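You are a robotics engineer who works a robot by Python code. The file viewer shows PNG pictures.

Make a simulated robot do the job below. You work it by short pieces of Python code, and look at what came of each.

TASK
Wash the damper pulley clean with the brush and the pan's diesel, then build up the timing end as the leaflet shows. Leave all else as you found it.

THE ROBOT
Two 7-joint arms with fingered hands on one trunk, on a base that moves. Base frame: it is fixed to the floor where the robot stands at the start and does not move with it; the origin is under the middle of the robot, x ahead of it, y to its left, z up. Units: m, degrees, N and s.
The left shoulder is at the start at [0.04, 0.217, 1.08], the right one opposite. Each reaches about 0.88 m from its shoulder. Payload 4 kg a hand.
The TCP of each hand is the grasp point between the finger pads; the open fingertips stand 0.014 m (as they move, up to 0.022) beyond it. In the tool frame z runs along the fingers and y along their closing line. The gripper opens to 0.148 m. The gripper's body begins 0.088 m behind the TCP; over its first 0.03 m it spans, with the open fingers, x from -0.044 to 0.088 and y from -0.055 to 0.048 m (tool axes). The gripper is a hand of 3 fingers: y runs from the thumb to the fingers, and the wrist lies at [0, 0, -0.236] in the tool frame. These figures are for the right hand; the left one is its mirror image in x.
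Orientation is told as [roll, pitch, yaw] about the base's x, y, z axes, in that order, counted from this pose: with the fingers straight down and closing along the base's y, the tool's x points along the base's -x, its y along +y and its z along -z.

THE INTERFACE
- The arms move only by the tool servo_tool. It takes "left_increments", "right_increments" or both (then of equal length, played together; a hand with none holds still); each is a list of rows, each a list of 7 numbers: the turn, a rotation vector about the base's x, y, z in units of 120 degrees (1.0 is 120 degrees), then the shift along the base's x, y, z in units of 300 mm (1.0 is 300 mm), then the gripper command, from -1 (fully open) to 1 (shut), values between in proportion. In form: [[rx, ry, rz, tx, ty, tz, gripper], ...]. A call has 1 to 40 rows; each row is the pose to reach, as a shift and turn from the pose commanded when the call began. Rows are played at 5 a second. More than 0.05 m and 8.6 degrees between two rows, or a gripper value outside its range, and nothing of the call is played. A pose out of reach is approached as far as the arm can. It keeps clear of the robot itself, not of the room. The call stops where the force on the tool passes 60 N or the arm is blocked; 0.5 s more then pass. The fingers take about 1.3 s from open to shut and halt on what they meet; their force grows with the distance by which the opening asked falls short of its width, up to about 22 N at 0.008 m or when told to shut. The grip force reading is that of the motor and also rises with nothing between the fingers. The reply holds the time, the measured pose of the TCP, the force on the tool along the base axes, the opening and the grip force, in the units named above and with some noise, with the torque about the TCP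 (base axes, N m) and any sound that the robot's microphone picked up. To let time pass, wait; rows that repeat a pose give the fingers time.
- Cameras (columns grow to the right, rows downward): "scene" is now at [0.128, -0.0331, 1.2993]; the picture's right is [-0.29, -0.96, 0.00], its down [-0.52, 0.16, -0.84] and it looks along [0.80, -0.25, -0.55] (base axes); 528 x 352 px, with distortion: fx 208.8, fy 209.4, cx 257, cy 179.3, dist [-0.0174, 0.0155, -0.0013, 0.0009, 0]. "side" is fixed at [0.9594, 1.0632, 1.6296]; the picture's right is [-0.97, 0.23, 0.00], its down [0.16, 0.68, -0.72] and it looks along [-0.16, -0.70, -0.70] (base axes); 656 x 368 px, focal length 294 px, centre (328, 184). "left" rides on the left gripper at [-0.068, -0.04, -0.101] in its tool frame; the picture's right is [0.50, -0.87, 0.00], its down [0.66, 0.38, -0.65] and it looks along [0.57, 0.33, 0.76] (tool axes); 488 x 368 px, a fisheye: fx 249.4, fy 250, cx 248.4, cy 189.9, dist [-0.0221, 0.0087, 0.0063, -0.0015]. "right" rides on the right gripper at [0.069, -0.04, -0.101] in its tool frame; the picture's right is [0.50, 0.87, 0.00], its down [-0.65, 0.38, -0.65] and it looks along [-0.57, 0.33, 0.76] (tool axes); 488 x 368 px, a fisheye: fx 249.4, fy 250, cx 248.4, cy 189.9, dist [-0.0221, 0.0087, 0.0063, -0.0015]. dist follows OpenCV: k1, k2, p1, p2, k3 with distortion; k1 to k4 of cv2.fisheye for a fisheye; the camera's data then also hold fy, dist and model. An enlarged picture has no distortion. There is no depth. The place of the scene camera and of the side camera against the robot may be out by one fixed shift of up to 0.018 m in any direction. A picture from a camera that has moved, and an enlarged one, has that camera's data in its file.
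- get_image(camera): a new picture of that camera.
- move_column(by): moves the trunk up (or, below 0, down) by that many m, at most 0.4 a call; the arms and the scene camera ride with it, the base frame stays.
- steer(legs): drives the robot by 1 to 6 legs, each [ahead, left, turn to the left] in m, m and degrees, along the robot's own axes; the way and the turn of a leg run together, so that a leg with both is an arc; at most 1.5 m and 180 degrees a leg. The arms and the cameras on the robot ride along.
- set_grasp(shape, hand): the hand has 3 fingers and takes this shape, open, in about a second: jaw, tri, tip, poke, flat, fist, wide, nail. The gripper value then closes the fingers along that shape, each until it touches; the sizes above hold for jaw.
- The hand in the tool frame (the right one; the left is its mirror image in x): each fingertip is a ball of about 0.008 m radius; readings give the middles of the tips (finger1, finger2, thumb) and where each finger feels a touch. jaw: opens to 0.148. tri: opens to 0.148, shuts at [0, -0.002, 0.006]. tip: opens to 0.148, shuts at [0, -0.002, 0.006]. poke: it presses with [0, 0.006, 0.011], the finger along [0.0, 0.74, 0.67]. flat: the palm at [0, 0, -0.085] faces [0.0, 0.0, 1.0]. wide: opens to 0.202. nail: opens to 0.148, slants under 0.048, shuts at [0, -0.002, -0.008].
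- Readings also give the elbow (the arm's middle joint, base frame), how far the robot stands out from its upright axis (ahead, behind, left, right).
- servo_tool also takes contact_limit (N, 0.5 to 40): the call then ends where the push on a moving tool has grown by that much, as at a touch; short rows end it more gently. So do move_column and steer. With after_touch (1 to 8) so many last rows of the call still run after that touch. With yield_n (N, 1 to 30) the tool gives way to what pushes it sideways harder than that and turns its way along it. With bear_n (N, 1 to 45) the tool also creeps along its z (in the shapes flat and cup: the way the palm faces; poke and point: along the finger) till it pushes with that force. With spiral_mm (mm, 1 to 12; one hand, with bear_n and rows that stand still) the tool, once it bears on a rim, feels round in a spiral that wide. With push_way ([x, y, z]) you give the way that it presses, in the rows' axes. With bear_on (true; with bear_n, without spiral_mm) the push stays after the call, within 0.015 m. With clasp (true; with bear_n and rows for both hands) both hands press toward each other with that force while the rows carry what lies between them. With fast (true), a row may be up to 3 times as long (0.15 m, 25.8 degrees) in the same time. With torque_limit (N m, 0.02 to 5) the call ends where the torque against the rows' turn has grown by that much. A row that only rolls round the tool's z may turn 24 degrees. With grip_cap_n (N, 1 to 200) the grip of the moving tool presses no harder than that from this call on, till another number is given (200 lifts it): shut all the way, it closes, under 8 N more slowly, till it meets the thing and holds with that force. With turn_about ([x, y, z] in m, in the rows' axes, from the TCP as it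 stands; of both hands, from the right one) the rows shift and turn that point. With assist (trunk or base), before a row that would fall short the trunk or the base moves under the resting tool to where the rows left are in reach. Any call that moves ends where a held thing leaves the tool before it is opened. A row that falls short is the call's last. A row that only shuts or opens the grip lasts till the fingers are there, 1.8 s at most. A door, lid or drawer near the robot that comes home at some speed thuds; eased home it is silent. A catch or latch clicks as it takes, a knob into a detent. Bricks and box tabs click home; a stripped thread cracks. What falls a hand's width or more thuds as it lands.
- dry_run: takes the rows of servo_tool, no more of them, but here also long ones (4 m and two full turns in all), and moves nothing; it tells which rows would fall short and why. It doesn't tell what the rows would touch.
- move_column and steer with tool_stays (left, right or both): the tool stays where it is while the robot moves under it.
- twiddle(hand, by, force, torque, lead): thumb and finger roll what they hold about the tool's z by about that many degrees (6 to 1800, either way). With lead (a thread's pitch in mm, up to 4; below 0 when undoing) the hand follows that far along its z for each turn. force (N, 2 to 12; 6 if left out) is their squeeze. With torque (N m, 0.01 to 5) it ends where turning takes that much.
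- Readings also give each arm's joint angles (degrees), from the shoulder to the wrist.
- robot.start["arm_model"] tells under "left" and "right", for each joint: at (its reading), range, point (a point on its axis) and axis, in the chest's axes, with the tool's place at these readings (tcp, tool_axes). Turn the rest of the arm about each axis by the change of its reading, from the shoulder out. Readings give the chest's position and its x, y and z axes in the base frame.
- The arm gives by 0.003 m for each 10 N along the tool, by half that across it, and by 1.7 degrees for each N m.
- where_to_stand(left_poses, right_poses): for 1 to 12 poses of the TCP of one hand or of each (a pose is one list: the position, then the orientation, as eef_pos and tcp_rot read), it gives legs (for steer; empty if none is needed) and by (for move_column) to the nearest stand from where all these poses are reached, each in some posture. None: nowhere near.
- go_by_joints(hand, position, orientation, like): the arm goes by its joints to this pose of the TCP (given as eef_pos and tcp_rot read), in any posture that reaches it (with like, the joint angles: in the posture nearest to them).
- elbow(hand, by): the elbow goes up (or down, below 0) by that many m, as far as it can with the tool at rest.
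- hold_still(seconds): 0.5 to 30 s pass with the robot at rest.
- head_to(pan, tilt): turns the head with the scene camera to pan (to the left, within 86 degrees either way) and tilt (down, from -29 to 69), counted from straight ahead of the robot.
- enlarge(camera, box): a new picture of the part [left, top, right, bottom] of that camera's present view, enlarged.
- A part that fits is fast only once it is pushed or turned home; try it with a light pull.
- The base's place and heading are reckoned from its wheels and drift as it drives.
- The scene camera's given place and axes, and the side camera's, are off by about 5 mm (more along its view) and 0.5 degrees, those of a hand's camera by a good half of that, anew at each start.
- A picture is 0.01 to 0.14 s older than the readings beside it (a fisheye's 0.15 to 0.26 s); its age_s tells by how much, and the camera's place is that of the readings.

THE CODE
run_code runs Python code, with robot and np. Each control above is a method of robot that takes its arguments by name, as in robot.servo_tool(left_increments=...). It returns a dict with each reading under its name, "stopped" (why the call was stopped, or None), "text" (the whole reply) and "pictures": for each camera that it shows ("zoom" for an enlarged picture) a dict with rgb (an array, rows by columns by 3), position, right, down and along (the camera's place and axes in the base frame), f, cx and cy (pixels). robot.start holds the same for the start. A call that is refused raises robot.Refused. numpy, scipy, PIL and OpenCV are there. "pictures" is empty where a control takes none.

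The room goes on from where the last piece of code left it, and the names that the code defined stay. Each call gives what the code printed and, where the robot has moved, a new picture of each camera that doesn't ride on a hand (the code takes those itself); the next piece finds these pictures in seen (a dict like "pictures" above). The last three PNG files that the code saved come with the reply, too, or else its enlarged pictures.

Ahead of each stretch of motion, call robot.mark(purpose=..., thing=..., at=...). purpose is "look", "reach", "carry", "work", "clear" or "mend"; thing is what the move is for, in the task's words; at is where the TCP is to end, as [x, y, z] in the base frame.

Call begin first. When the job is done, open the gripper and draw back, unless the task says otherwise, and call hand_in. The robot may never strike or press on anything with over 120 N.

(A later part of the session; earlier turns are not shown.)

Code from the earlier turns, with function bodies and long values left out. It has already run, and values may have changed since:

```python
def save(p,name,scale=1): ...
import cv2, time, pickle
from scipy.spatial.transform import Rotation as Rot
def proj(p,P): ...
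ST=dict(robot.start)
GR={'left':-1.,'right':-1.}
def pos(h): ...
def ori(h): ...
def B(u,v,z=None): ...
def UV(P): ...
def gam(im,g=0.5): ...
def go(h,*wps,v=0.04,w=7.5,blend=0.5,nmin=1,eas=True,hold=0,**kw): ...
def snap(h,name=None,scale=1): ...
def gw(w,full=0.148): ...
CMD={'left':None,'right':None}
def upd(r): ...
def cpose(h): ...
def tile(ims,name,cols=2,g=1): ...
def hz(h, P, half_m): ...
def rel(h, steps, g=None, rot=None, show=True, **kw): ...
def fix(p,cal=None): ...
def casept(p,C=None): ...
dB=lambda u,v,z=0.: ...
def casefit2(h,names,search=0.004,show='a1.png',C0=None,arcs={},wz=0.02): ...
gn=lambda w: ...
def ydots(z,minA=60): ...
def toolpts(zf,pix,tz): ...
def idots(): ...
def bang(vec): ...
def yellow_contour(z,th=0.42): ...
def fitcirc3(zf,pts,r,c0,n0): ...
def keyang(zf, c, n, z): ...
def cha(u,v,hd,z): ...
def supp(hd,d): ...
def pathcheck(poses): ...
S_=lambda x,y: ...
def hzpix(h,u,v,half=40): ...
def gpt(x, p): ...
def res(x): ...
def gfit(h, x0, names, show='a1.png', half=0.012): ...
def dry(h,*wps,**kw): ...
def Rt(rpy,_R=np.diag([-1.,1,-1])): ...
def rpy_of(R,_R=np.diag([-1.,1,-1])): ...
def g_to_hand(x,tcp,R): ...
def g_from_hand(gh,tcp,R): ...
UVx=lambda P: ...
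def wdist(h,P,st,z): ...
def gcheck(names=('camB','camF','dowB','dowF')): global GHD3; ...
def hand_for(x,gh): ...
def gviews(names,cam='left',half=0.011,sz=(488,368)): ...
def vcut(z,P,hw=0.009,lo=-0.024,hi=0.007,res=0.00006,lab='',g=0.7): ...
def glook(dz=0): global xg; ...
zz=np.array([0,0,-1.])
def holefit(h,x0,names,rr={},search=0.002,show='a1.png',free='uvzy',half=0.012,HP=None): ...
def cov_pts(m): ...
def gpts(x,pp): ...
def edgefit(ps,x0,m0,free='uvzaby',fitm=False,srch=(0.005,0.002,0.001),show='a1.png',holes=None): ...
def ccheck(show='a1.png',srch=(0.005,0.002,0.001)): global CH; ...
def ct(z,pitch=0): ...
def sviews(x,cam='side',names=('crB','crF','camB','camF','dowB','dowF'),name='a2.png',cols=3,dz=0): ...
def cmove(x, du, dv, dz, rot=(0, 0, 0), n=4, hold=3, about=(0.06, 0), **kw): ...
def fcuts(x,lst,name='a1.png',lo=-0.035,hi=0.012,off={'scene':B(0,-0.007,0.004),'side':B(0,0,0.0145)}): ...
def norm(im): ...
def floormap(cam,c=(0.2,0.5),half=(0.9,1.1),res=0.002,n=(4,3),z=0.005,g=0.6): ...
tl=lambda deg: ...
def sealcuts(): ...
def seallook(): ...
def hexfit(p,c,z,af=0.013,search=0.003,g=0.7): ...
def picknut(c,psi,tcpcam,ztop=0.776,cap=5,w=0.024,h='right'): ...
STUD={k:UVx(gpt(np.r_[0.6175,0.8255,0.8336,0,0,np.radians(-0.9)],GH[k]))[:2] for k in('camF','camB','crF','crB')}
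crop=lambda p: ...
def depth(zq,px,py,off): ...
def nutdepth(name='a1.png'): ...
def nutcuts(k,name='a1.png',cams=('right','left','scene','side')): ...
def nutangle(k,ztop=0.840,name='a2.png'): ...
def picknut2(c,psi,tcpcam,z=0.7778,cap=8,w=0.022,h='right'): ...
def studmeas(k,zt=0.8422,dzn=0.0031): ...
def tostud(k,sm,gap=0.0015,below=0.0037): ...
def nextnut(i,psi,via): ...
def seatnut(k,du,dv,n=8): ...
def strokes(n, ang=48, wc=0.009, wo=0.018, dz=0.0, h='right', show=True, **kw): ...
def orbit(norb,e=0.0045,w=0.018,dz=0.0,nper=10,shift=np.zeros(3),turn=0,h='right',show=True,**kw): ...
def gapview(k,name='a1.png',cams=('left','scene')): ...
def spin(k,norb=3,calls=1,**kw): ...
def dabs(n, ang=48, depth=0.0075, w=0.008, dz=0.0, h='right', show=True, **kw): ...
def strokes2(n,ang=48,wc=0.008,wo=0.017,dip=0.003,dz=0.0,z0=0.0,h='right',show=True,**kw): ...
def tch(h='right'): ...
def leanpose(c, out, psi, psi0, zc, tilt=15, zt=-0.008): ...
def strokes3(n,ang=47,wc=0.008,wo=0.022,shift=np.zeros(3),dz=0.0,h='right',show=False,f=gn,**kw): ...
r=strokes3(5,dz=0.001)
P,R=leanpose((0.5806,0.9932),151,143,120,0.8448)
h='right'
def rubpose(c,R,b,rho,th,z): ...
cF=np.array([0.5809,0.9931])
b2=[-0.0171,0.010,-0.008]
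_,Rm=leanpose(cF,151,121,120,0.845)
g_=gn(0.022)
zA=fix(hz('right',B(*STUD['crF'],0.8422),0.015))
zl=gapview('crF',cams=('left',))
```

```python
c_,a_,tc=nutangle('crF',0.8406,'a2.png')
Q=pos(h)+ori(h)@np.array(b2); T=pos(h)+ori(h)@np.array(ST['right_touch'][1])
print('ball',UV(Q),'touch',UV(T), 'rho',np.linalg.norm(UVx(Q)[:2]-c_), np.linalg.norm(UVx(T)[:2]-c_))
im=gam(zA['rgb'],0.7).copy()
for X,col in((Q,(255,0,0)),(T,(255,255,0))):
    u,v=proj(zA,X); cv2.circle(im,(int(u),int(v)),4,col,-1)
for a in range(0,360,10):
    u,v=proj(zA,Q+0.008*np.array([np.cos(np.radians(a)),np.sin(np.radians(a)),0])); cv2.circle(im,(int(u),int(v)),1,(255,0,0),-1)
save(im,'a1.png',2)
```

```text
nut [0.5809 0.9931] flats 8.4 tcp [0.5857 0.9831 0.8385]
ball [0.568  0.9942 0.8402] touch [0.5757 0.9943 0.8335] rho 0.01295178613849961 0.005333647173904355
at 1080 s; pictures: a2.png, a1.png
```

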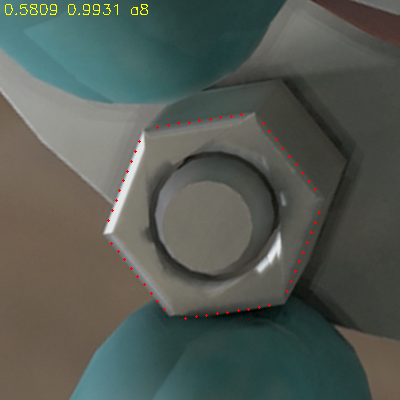

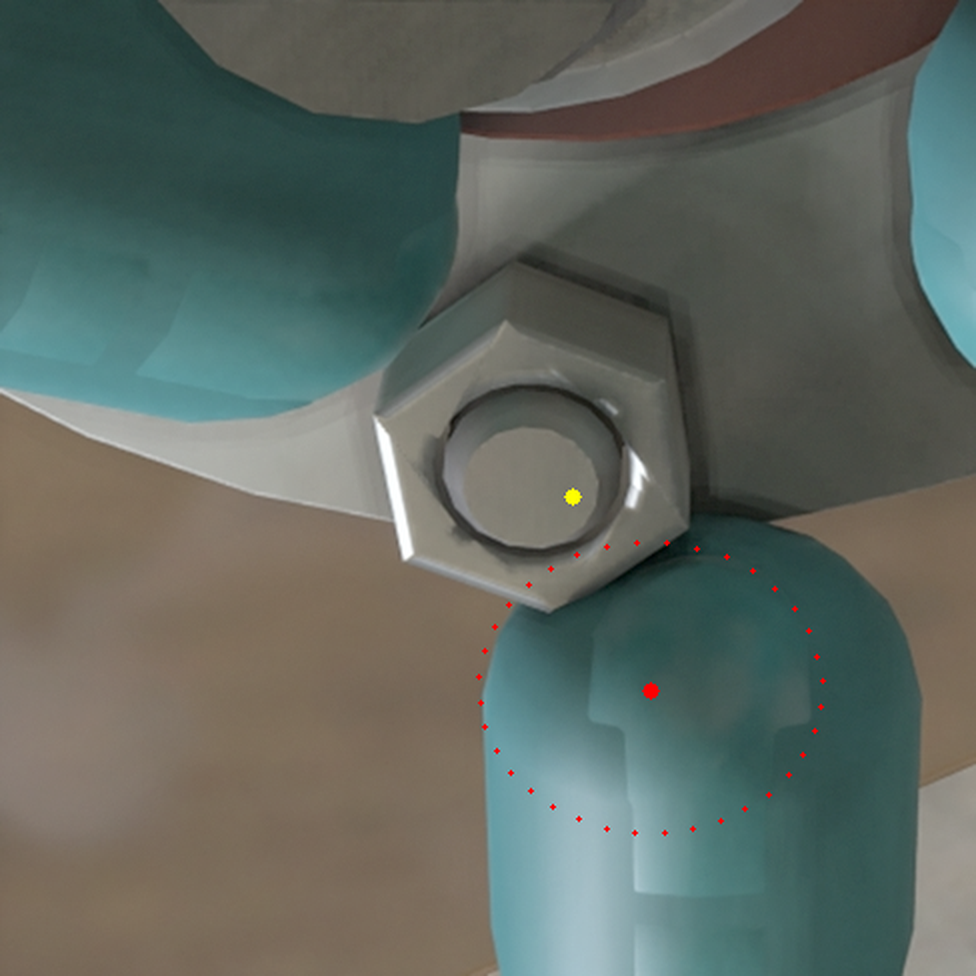

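```python
def seen_nut(k,zt,c=None):
    c=STUD[k] if c is None else c
    zf=fix(hz('right',B(*c,zt),0.015)); c_,a_,ov=hexfit(zf,c,zt,search=0.0024); return c_,a_,ov
STUD['crF']=cF.copy()
ims=[]
for rho,th in ((0.0095,172),(0.0095,155),(0.0095,138),(0.0095,120)):
    go(h,(rubpose(cF,Rm,b2,rho,th,0.8428),Rm,g_),v=0.004,hold=1,show=False)
    c_,a_,ov=seen_nut('crF',0.8405); ims.append(ov)
    print(th,'flats %.1f'%a_,'F',np.round(UVx(np.array(ST['right_ft_force'])),1),'z',pos(h)[2],ST['right_fingertips'][1],ST['right_touch'])
tile(ims,'a1.png',4)
```

```text
172 flats 10.2 F [-4.4 -0.8 -1.9] z 0.8412 [-0.02, 0.0137, -0.0063] [None, [-0.0177, 0.0069, 0.002], None]
155 flats 34.2 F [-8.5  1.3 -0.8] z 0.8405 [-0.0196, 0.0096, -0.0085] [None, [-0.0146, 0.0066, -0.0008], None]
138 flats 31.9 F [-9.7  2.5 -0.7] z 0.8412 [-0.0168, 0.0094, -0.0086] [None, [-0.0132, 0.0076, -0.0013], None]
120 flats 33.2 F [-12.8   1.9   0.9] z 0.8409 [-0.0156, 0.0107, -0.0073] [None, [-0.0103, 0.0105, -0.0009], None]
at 1085 s; pictures: scene, side, a1.png
```

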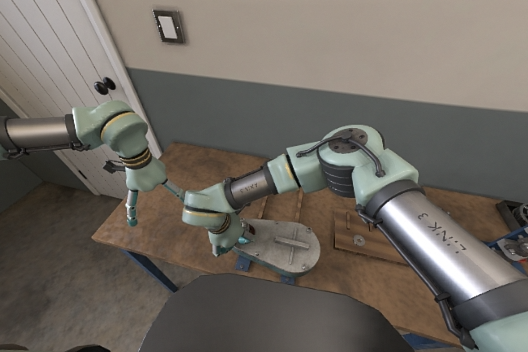

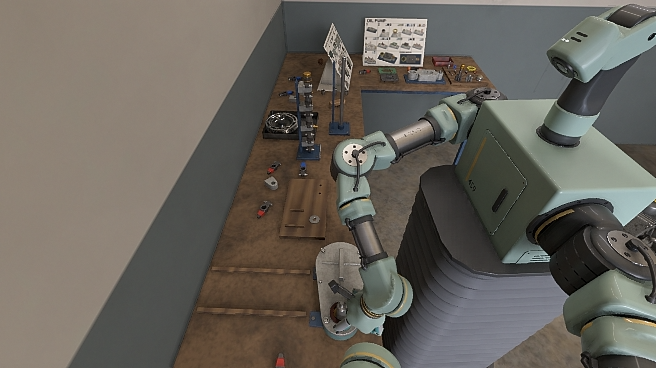

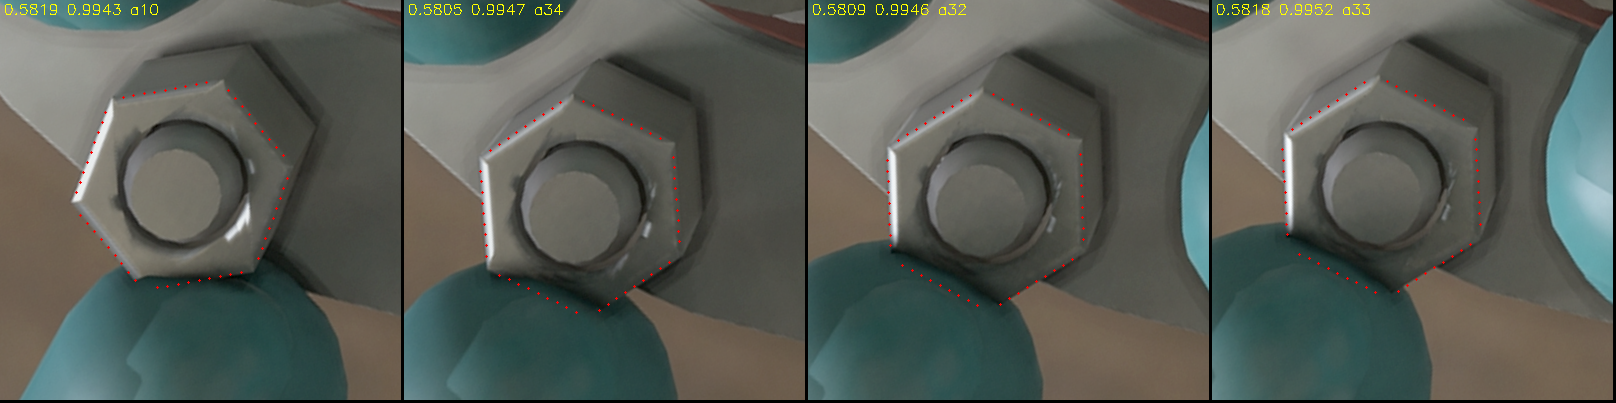

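```python
def spose(c,out,psi0,a,rho,z,w=0.016,fi=1,tilt=15):
    # hand leaned toward out, rolled by a from the middle; finger fi's tip at radius rho from the stud c, height z
    _,R=leanpose(c,out,psi0+a,psi0,0.845,tilt)
    rc=w/2+0.0085; b=np.array([[0.866,0.5],[-0.866,0.5],[0,-1]][fi])*rc
    return rubpose(c,R,[b[0],b[1],-0.008],rho,out+a,z),R,gn(w)
def absrows(h,L,show=False,**kw):
    P0,R0_=cpose(h)
    return rel(h,[p[0]-P0 for p in L],g=[p[2] for p in L],rot=[Rot.from_matrix(p[1]@R0_.T).as_rotvec(degrees=True) for p in L],show=show,**kw)
def rep(k,zt,tag=''):
    c_,a_,ov=seen_nut(k,zt); F=np.round(UVx(np.array(ST['right_ft_force'])),1)
    print(tag,'nut',c_,'flats %.1f'%a_,'F',F,'Tz',ST['right_ft_torque'][2],'tcp',UV(pos('right')),ST['right_touch']); return ov
S_=lambda a,rho,z=0.8428: spose(cF,151,121,a,rho,z)
ims=[]
absrows(h,[S_(0,0.016),S_(0,0.016),S_(0,0.0095),S_(0,0.0095)]); ims.append(rep('crF',0.8405,'press'))
absrows(h,[S_(-11,0.0095),S_(-22,0.0095),S_(-22,0.0095)]); ims.append(rep('crF',0.8405,'rolled'))
absrows(h,[S_(-22,0.0175),S_(-22,0.0175),S_(0,0.0175),S_(22,0.0175),S_(22,0.0175)]); ims.append(rep('crF',0.8405,'back'))
tile(ims,'a1.png',4)
```

```text
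press nut [0.5809 0.9925] flats 31.7 F [ 1.  -0.3  4.1] Tz -0.01 tcp [0.59   0.9881 0.843 ] [None, [-0.0103, 0.0033, -0.0029], None]
rolled nut [0.5836 0.9904] flats 21.9 F [-1.6 -1.2  7.1] Tz 0.03 tcp [0.5869 0.9865 0.8432] [None, [-0.0106, 0.0054, -0.0009], None]
back nut [0.5818 0.9925] flats 32.2 F [ 0.2 -0.3  0.1] Tz -0.01 tcp [0.5823 0.9917 0.8392] None
at 1089 s; pictures: scene, side, a1.png
```

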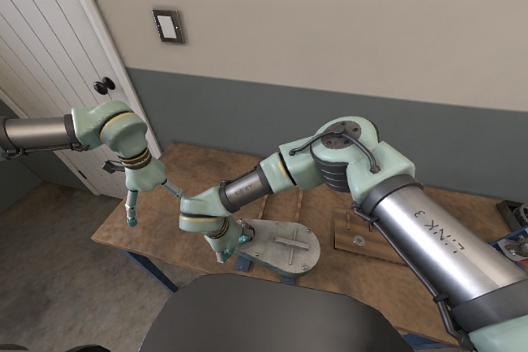

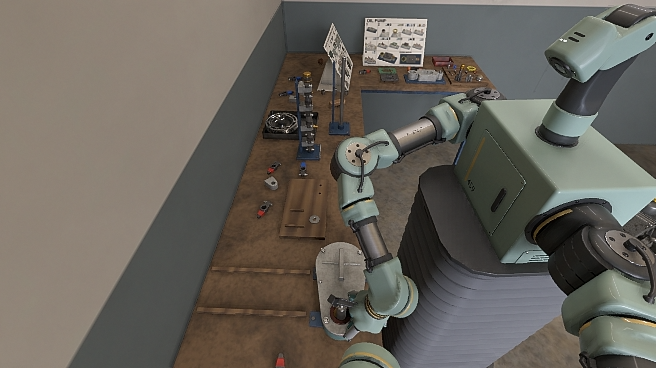

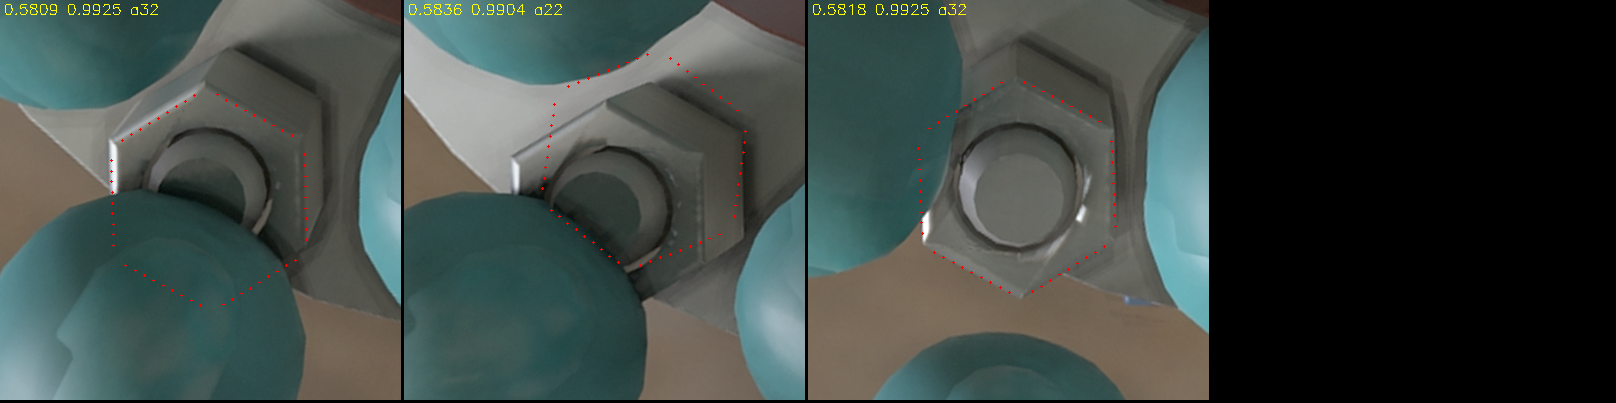

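```python
S_=lambda a,rho,z=0.8412: spose(cF,151,121,a,rho,z)
ims=[]
absrows(h,[S_(2,0.0175),S_(2,0.0175),S_(2,0.0135),S_(2,0.0100),S_(2,0.0100)]); ims.append(rep('crF',0.8405,'press'))
absrows(h,[S_(-10,0.010),S_(-22,0.010),S_(-22,0.010)]); ims.append(rep('crF',0.8405,'rolled'))
tile(ims,'a1.png',4)
```

```text
press nut [0.5832 0.9926] flats 30.4 F [-3.6  2.4  1.2] Tz 0.02 tcp [0.588  0.9901 0.8386] [None, [-0.0115, 0.0083, -0.0014], None]
rolled nut [0.5814 0.9941] flats 16.7 F [-4.5  3.9 -1.4] Tz 0.05 tcp [0.5858 0.9881 0.8395] [None, [-0.0136, 0.0035, -0.0004], None]
at 1092 s; pictures: scene, side, a1.png
```

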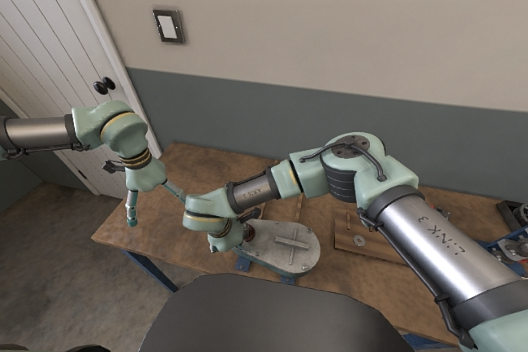

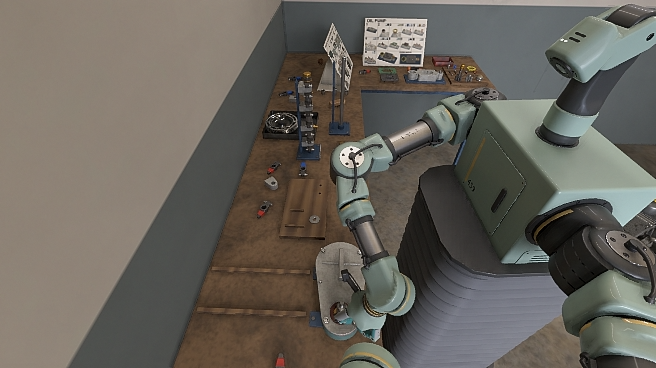

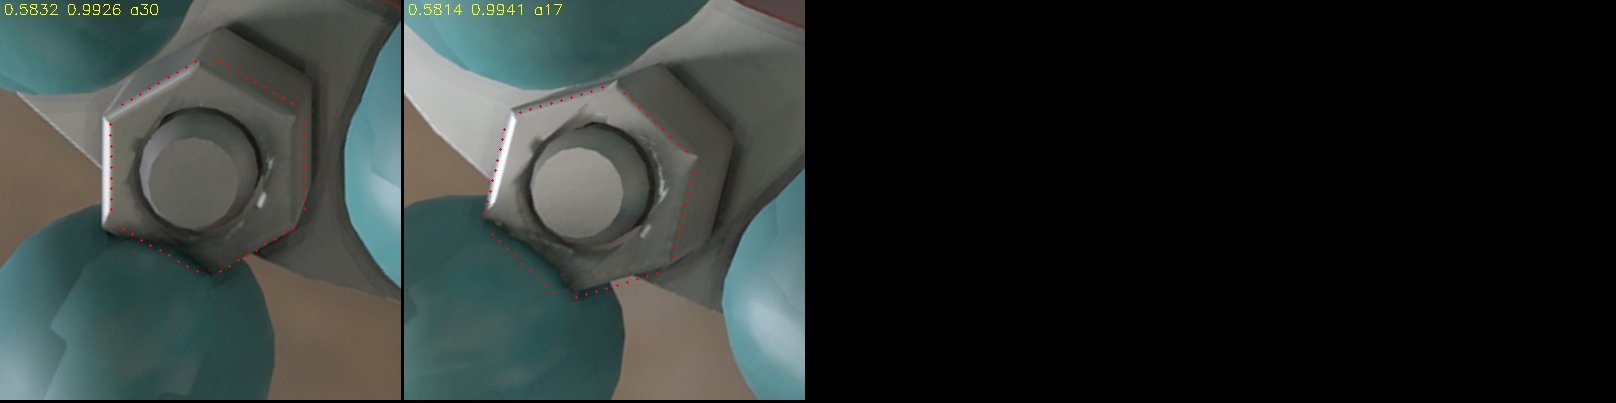

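```python
def sstroke(S,a0=23.5,a1=-23.5,rho=0.009,rel_=0.0175,cur=-22):
    # from the end of a stroke: let go, roll back, press, roll on
    m=(a0+a1)/2
    return [S(cur,rel_),S(cur,rel_),S((cur+a0)/2,rel_),S(a0,rel_),S(a0,rel_),S(a0,0.0125),S(a0,rho),S(m,rho),S(a1,rho),S(a1,rho)]
ims=[]
L=sstroke(S_)
absrows(h,L[:7]+[L[6]]); ims.append(rep('crF',0.8403,'press'))
absrows(h,L[7:]); ims.append(rep('crF',0.8403,'rolled'))
tile(ims+gapview('crF',cams=('left',)),'a1.png',4)
```

```text
press nut [0.5818 0.9937] flats 21.4 F [-5.2  1.2  8.4] Tz 0.03 tcp [0.5887 0.9927 0.8419] [None, [-0.012, 0.0055, -0.002], None]
Traceback (most recent call last):
  File "code389", line 8, in <module>
    absrows(h,L[7:]); ims.append(rep('crF',0.8403,'rolled'))
    ~~~~~~~^^^^^^^^^
  File "code387", line 8, in absrows
    return rel(h,[p[0]-P0 for p in L],g=[p[2] for p in L],rot=[Rot.from_matrix(p[1]@R0_.T).as_rotvec(degrees=True) for p in L],show=show,**kw)
  File "code142", line 7, in rel
    r=upd(robot.servo_tool(**{h+'_increments':[list(rot[i]/120)+list(steps[i]/0.3)+[float(np.clip(gs[i],-1,1))] for i in range(n)]},**kw))
          ~~~~~~~~~~~~~~~~^^^^^^^^^^^^^^^^^^^^^^^^^^^^^^^^^^^^^^^^^^^^^^^^^^^^^^^^^^^^^^^^^^^^^^^^^^^^^^^^^^^^^^^^^^^^^^^^^^^^^^^^^^^^^^^
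Refused: row 1 steps farther than a row can; nothing moved
at 1094 s; pictures: scene, side, 2680_zoom.png
```

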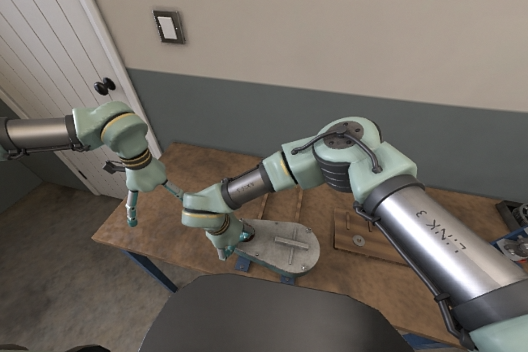

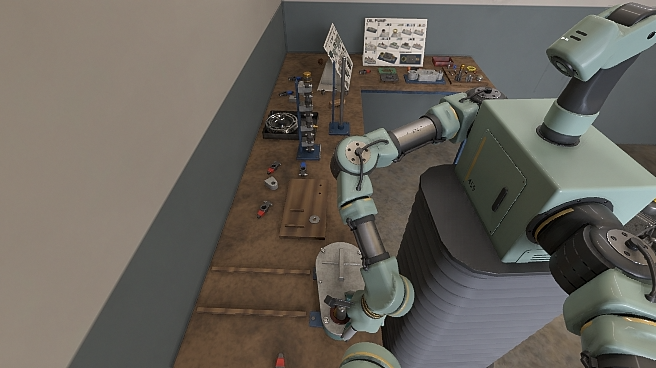

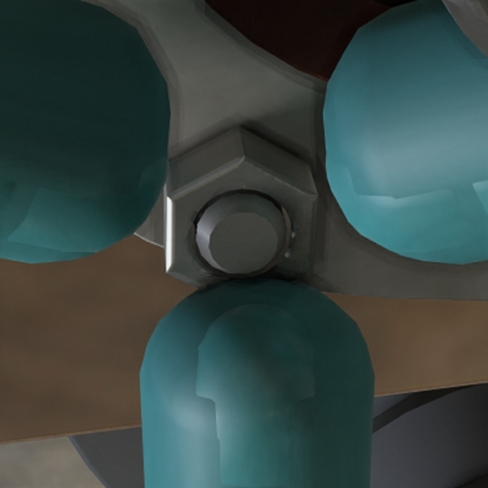

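```python
def absrows(h,L,show=False,**kw):
    P0,R0_=CMD[h] if CMD[h] is not None else cpose(h)
    return rel(h,[p[0]-P0 for p in L],g=[p[2] for p in L],rot=[Rot.from_matrix(p[1]@R0_.T).as_rotvec(degrees=True) for p in L],show=show,**kw)
def tpose(c,out,psi0,th,rho,z,a=0,w=0.02,fi=1,tilt=15):
    # tip shape, leaned toward out; finger fi's ball at radius rho and angle out+th from the stud c, height z
    _,R=leanpose(c,out,psi0+a,psi0,0.845,tilt)
    rc=w/2+0.008; b=np.array([[0.866,0.5],[-0.866,0.5],[0,-1]][fi])*rc
    return rubpose(c,R,[b[0],b[1],0.006],rho,out+th,z),R,gw(w)
T_=lambda th,rho,z=0.8412,a=0: tpose(cF,151,121,th,rho,z,a)
print(UV(CMD[h][0]))
p0=T_(35,0.019)
absrows(h,[S_(23.5,0.016,0.845),(p0[0]+[0,0,0.004],S_(12,0.016)[1],gn(0.03)),(p0[0]+[0,0,0.008],p0[1],gn(0.05))]); tch()
r=upd(robot.set_grasp(shape='tip',hand=h)); GR[h]=-1
go(h,(p0[0]+[0,0,0.008],p0[1],p0[2]),show=False)
go(h,p0,v=0.004,hold=2,show=False); tch()
ov=rep('crF',0.8403,'ready'); save(ov,'a1.png')
```

```text
[0.5897 0.9916 0.8374]
Traceback (most recent call last):
  File "code390", line 12, in <module>
    absrows(h,[S_(23.5,0.016,0.845),(p0[0]+[0,0,0.004],S_(12,0.016)[1],gn(0.03)),(p0[0]+[0,0,0.008],p0[1],gn(0.05))]); tch()
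    ~~~~~~~^^^^^^^^^^^^^^^^^^^^^^^^^^^^^^^^^^^^^^^^^^^^^^^^^^^^^^^^^^^^^^^^^^^^^^^^^^^^^^^^^^^^^^^^^^^^^^^^^^^^^^^^^^
  File "code390", line 3, in absrows
    return rel(h,[p[0]-P0 for p in L],g=[p[2] for p in L],rot=[Rot.from_matrix(p[1]@R0_.T).as_rotvec(degrees=True) for p in L],show=show,**kw)
  File "code142", line 7, in rel
    r=upd(robot.servo_tool(**{h+'_increments':[list(rot[i]/120)+list(steps[i]/0.3)+[float(np.clip(gs[i],-1,1))] for i in range(n)]},**kw))
          ~~~~~~~~~~~~~~~~^^^^^^^^^^^^^^^^^^^^^^^^^^^^^^^^^^^^^^^^^^^^^^^^^^^^^^^^^^^^^^^^^^^^^^^^^^^^^^^^^^^^^^^^^^^^^^^^^^^^^^^^^^^^^^^
Refused: row 2 steps farther than a row can; nothing moved
at 1094 s; pictures: scene, side
```

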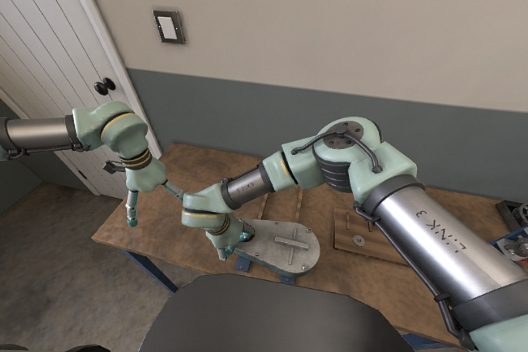

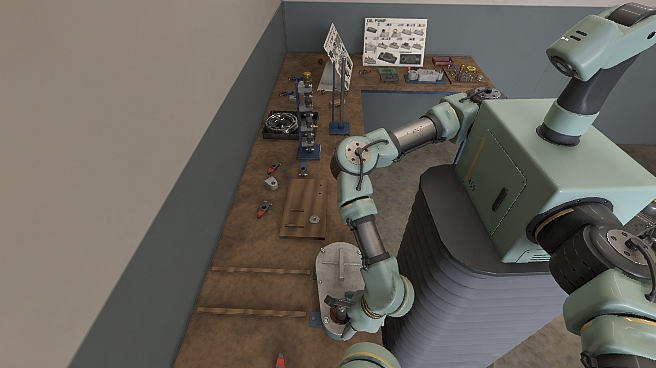

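```python
absrows(h,[S_(23.5,0.016,0.845)])
go(h,(p0[0]+[0,0,0.008],p0[1],gn(0.06)),v=0.008,show=False); tch()
r=upd(robot.set_grasp(shape='tip',hand=h)); GR[h]=-1
go(h,(p0[0]+[0,0,0.007],p0[1],p0[2]),show=False)
go(h,p0,v=0.004,hold=2,show=False); tch()
ov=rep('crF',0.8403,'ready'); save(ov,'a1.png')
```

```text
z 0.8615 w 0.0583 gf 0.1 F [-0.4, -0.8, -0.3] T [0.02, 0.0, 0.04] tips [[0.034, 0.0199, 0.0001], [-0.034, 0.0198, -0.0002], [0.0001, -0.0386, -0.0003]] touch None
   z 0.8527 w 0.0188 gf 0.1 F [0.5, 0.5, 2.2] T [0.01, -0.04, -0.03] tips [[0.0141, 0.0095, 0.0061], [-0.0164, 0.0084, 0.0056], [-0.0001, -0.0176, 0.0062]] touch [None, None, [0.003, -0.019, 0.0148]]
ready nut [0.5828 0.9948] flats 47.1 F [0.3 0.6 2.2] Tz -0.03 tcp [0.577  0.9831 0.8527] [None, None, [0.003, -0.019, 0.0148]]
at 1103 s; pictures: scene, side, a1.png
```

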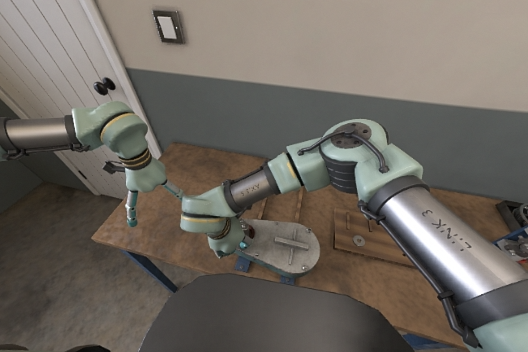

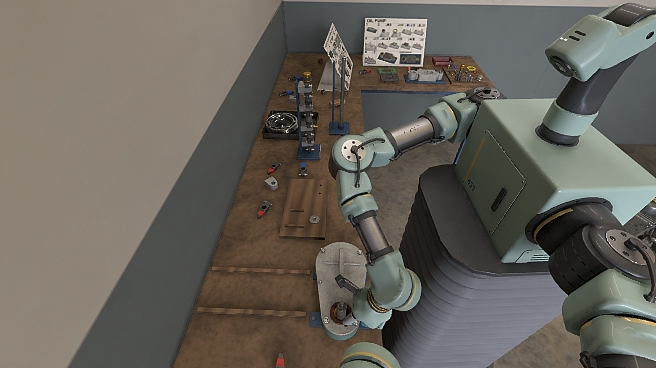

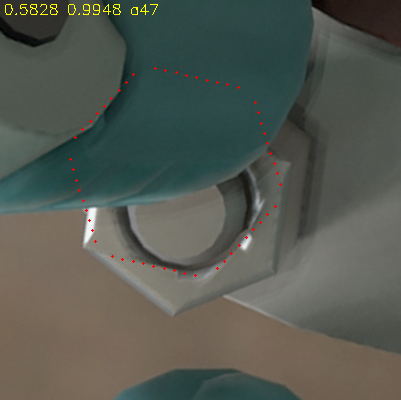

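```python
for i in range(3): print(UV(pos(h)+ori(h)@np.array(ST['right_fingertips'][i])))
print('touch',UV(pos(h)+ori(h)@np.array(ST['right_touch'][2])), UVx(ori(h)[:,2]))
p=snap('right'); im=gam(p['rgb'],0.7).copy(); f=fix(p)
u,v=proj(f,pos(h)+ori(h)@np.array(ST['right_touch'][2])); cv2.circle(im,(int(u),int(v)),2,(255,255,0),-1)
save(im,'a1.png',2)
nutcuts('crF','a2.png',cams=('left',))
```

```text
[0.5774 0.9655 0.8489]
[0.563  0.9917 0.8425]
[0.593  0.9918 0.8489]
touch [0.5977 0.9888 0.8414] [ 0.2251 -0.1295 -0.9657]
at 1103 s; pictures: a1.png, a2.png
```

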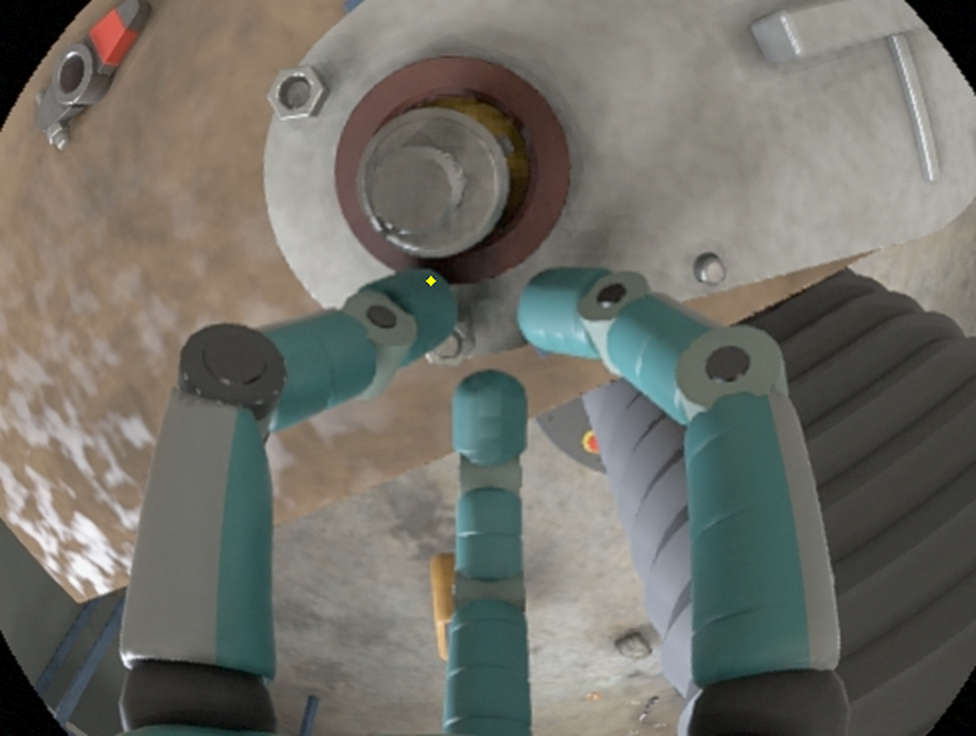

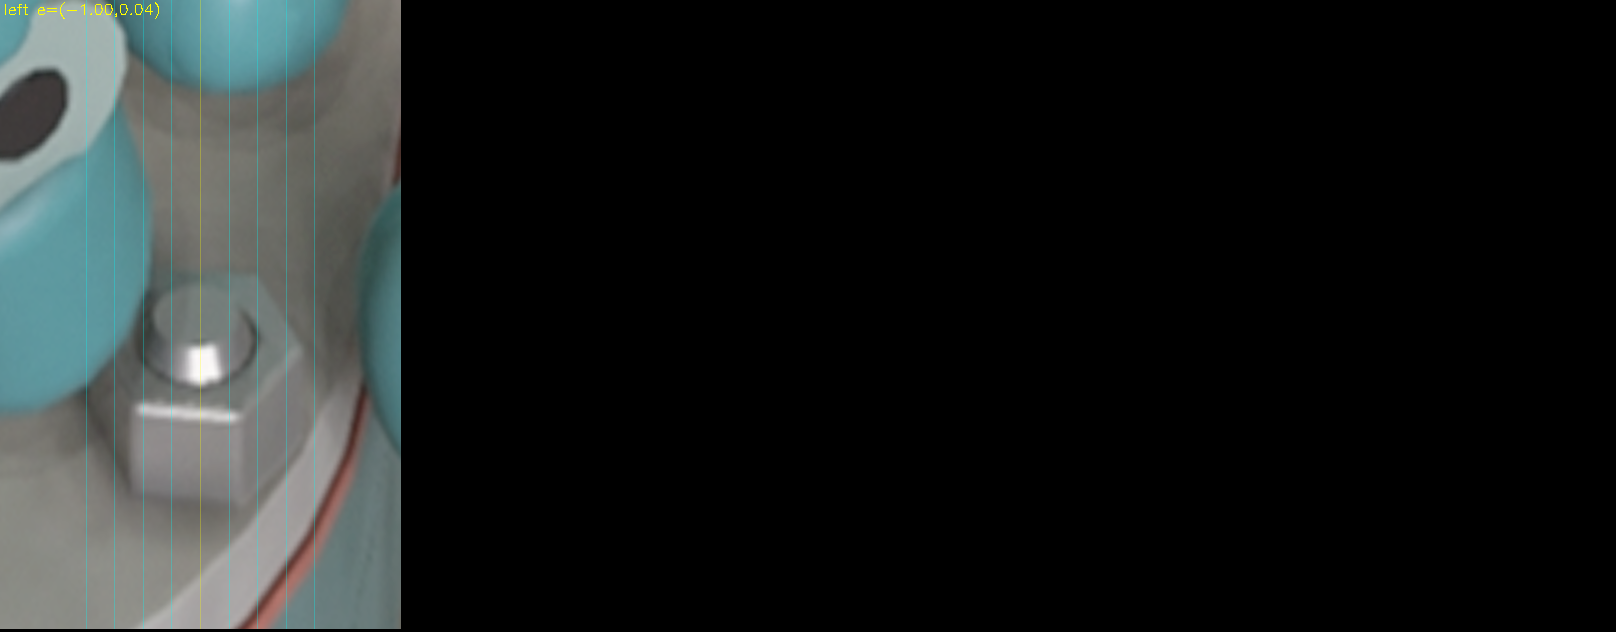

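```python
T_=lambda th,rho,z=0.8412: tpose(cF,151,121,th,rho,z,a=0.3*th,w=0.024,tilt=20)
dry(h,T_(35,0.0185),T_(-35,0.01))
go(h,T_(35,0.0185),v=0.004,w=4,hold=2,show=False); tch()
ims=[rep('crF',0.8403,'ready')]
absrows(h,[T_(35,0.014),T_(35,0.0105),T_(35,0.0105)]); ims.append(rep('crF',0.8403,'press'))
absrows(h,[T_(17,0.0105),T_(0,0.0105),T_(0,0.0105)]); ims.append(rep('crF',0.8403,'mid'))
absrows(h,[T_(-17,0.0105),T_(-35,0.0105),T_(-35,0.0105)]); ims.append(rep('crF',0.8403,'end'))
tile(ims,'a1.png',4)
```

```text
6 every row is in reach
   z 0.8529 w 0.0235 gf 0.1 F [0.0, 0.6, -0.9] T [0.02, 0.01, 0.0] tips [[0.0165, 0.0098, 0.007], [-0.0176, 0.0102, 0.0066], [-0.0004, -0.0202, 0.006]] touch None
ready nut [0.5804 0.9934] flats 23.6 F [-0.2  0.6 -0.9] Tz 0.0 tcp [0.5797 0.9857 0.8529] None
press nut [0.5835 0.995 ] flats 22.1 F [-2.   0.4  2.4] Tz -0.01 tcp [0.5851 0.9888 0.8528] None
mid nut [0.5804 0.9935] flats 35.8 F [-0.8  0.4  0.5] Tz -0.05 tcp [0.5865 0.99   0.8543] None
end nut [0.5827 0.9923] flats 14.8 F [-3.2  3.   4. ] Tz -0.02 tcp [0.5884 0.9918 0.8521] None
at 1107 s; pictures: scene, side, a1.png
```

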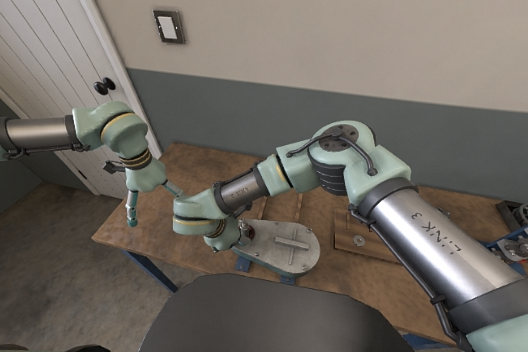

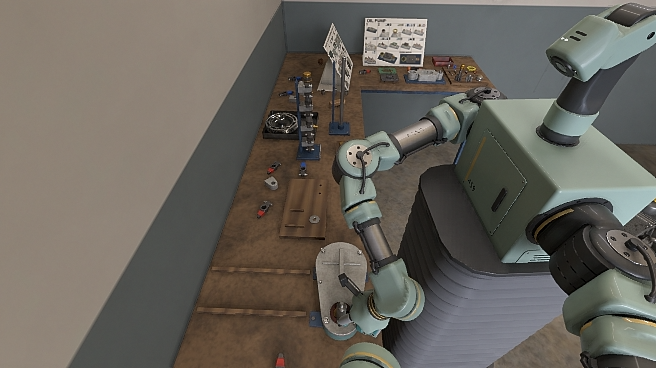

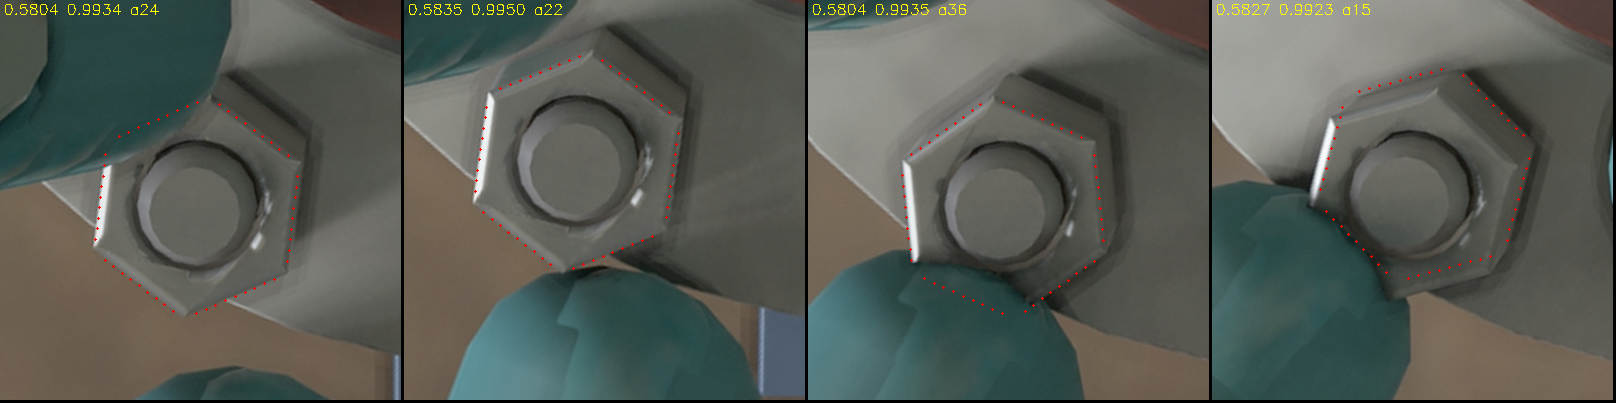

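```python
def rubrows(T,rho,th=35,cur=-35,z=0.8406,rel_=0.018):
    return [T(cur,0.014,z),T(cur*0.9,rel_,z),T(cur*0.4,rel_+0.0005,z),T(th*0.4,rel_+0.0005,z),T(th,rel_,z),T(th+2,0.013,z),T(th,rho,z),T(th*0.5,rho,z),T(0,rho,z),T(-th*0.5,rho,z),T(-th,rho,z)]
L=rubrows(T_,0.0085)
ims=[]
absrows(h,L[:7]+[L[6]]); ims.append(rep('crF',0.8402,'press')); print(UV(CMD[h][0]),ST['right_fingertips'][1])
absrows(h,L[7:9]+[L[8]]); ims.append(rep('crF',0.8402,'mid')); print(UV(CMD[h][0]),ST['right_fingertips'][1])
absrows(h,L[9:]+[L[-1]]); ims.append(rep('crF',0.8402,'end')); print(UV(CMD[h][0]),ST['right_fingertips'][1])
tile(ims+gapview('crF',cams=('left',)),'a1.png',4)
```

```text
press nut [0.5801 0.994 ] flats 12.0 F [-1.7  0.6  0.9] Tz 0.01 tcp [0.5861 0.9876 0.8524] None
[0.5886 0.9874 0.853 ] [-0.0185, 0.0101, 0.0065]
mid nut [0.5807 0.9934] flats 45.6 F [-5.1  3.   4.2] Tz -0.01 tcp [0.5869 0.9899 0.8529] [None, [-0.0186, 0.0105, 0.0137], None]
[0.5881 0.9891 0.8531] [-0.0199, 0.011, 0.0062]
end nut [0.5808 0.9945] flats 14.1 F [-2.7  2.7  1. ] Tz 0.0 tcp [0.5891 0.9902 0.8525] None
[0.5898 0.9896 0.853 ] [-0.0195, 0.0111, 0.007]
at 1111 s; pictures: scene, side, a1.png
```

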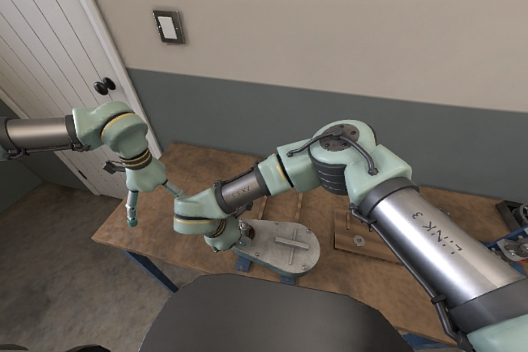

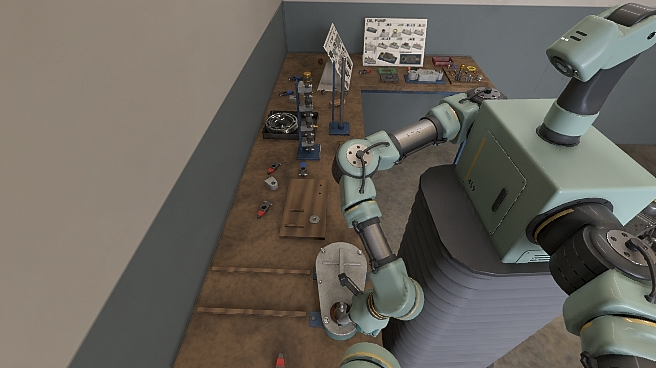

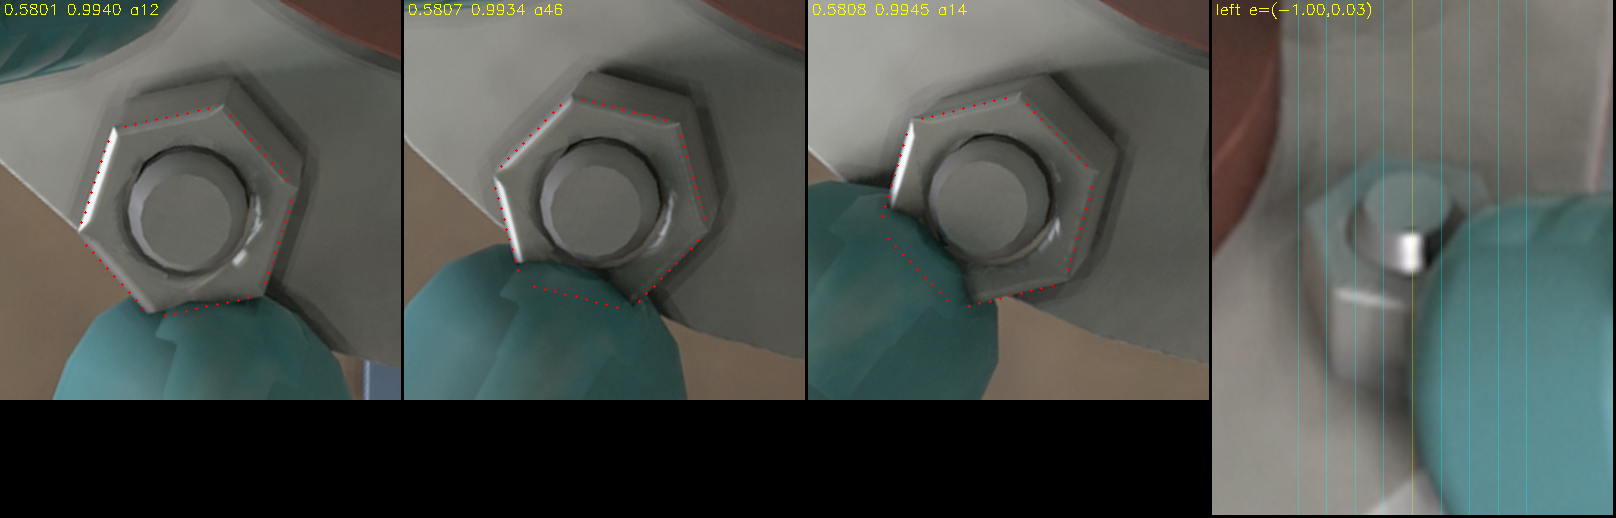

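```python
L=rubrows(T_,0.0065,z=0.8408)
ims=[]
absrows(h,L[:9]+[L[8]]); ims.append(rep('crF',0.8402,'mid')); print(UV(CMD[h][0]),ST['right_fingertips'][1])
absrows(h,L[9:]+[L[-1]]); ims.append(rep('crF',0.8402,'end')); print(UV(CMD[h][0]),ST['right_fingertips'][1])
tile(ims+gapview('crF',cams=('left',)),'a1.png',4)
```

```text
mid nut [0.5811 0.9935] flats 35.2 F [-3.9  1.5  1.4] Tz -0.01 tcp [0.5881 0.991  0.8542] [None, [-0.0181, 0.012, 0.0152], None]
[0.5899 0.9881 0.8533] [-0.0206, 0.0115, 0.0068]
end nut [0.5822 0.9924] flats 14.3 F [-5.2  3.3  3.3] Tz 0.02 tcp [0.59   0.9907 0.8523] None
[0.5907 0.9878 0.8532] [-0.0206, 0.0115, 0.0068]
at 1115 s; pictures: scene, side, a1.png
```

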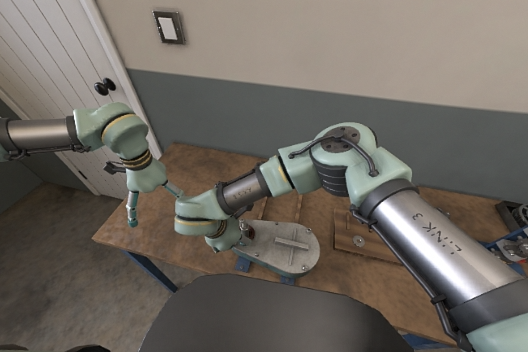

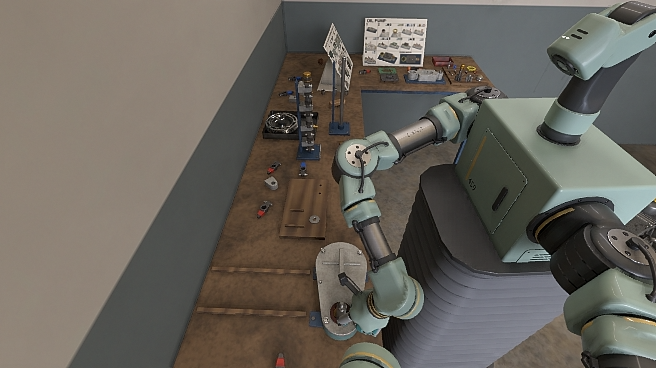

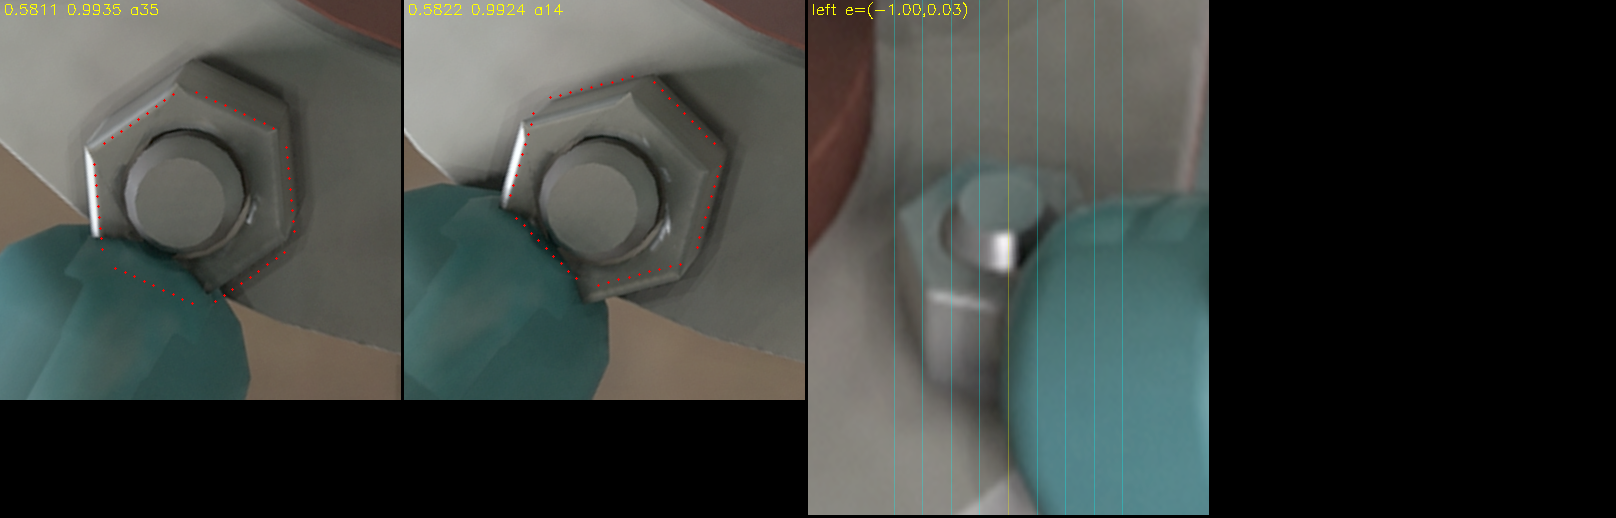

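```python
ims=[]
L=rubrows(T_,0.0065,z=0.8408)
first=True
for i in range(4):
    absrows(h,([] if first else L[9:])+L[:9]+[L[8]]); first=False
    c_,a_,ov=seen_nut('crF',0.8398); ims.append(ov); print(i,'flats %.1f'%a_,np.round(UVx(np.array(ST['right_ft_force'])),1),ST['right_touch'])
    if not 28<a_<50: break
tile(ims+gapview('crF',cams=('left',)),'a1.png',4)
```

```text
0 flats 37.5 [-4.8  2.6  3.1] [None, [-0.0186, 0.0124, 0.0138], None]
1 flats 0.6 [-7.2  4.1  8.5] None
at 1120 s; pictures: scene, side, a1.png
```

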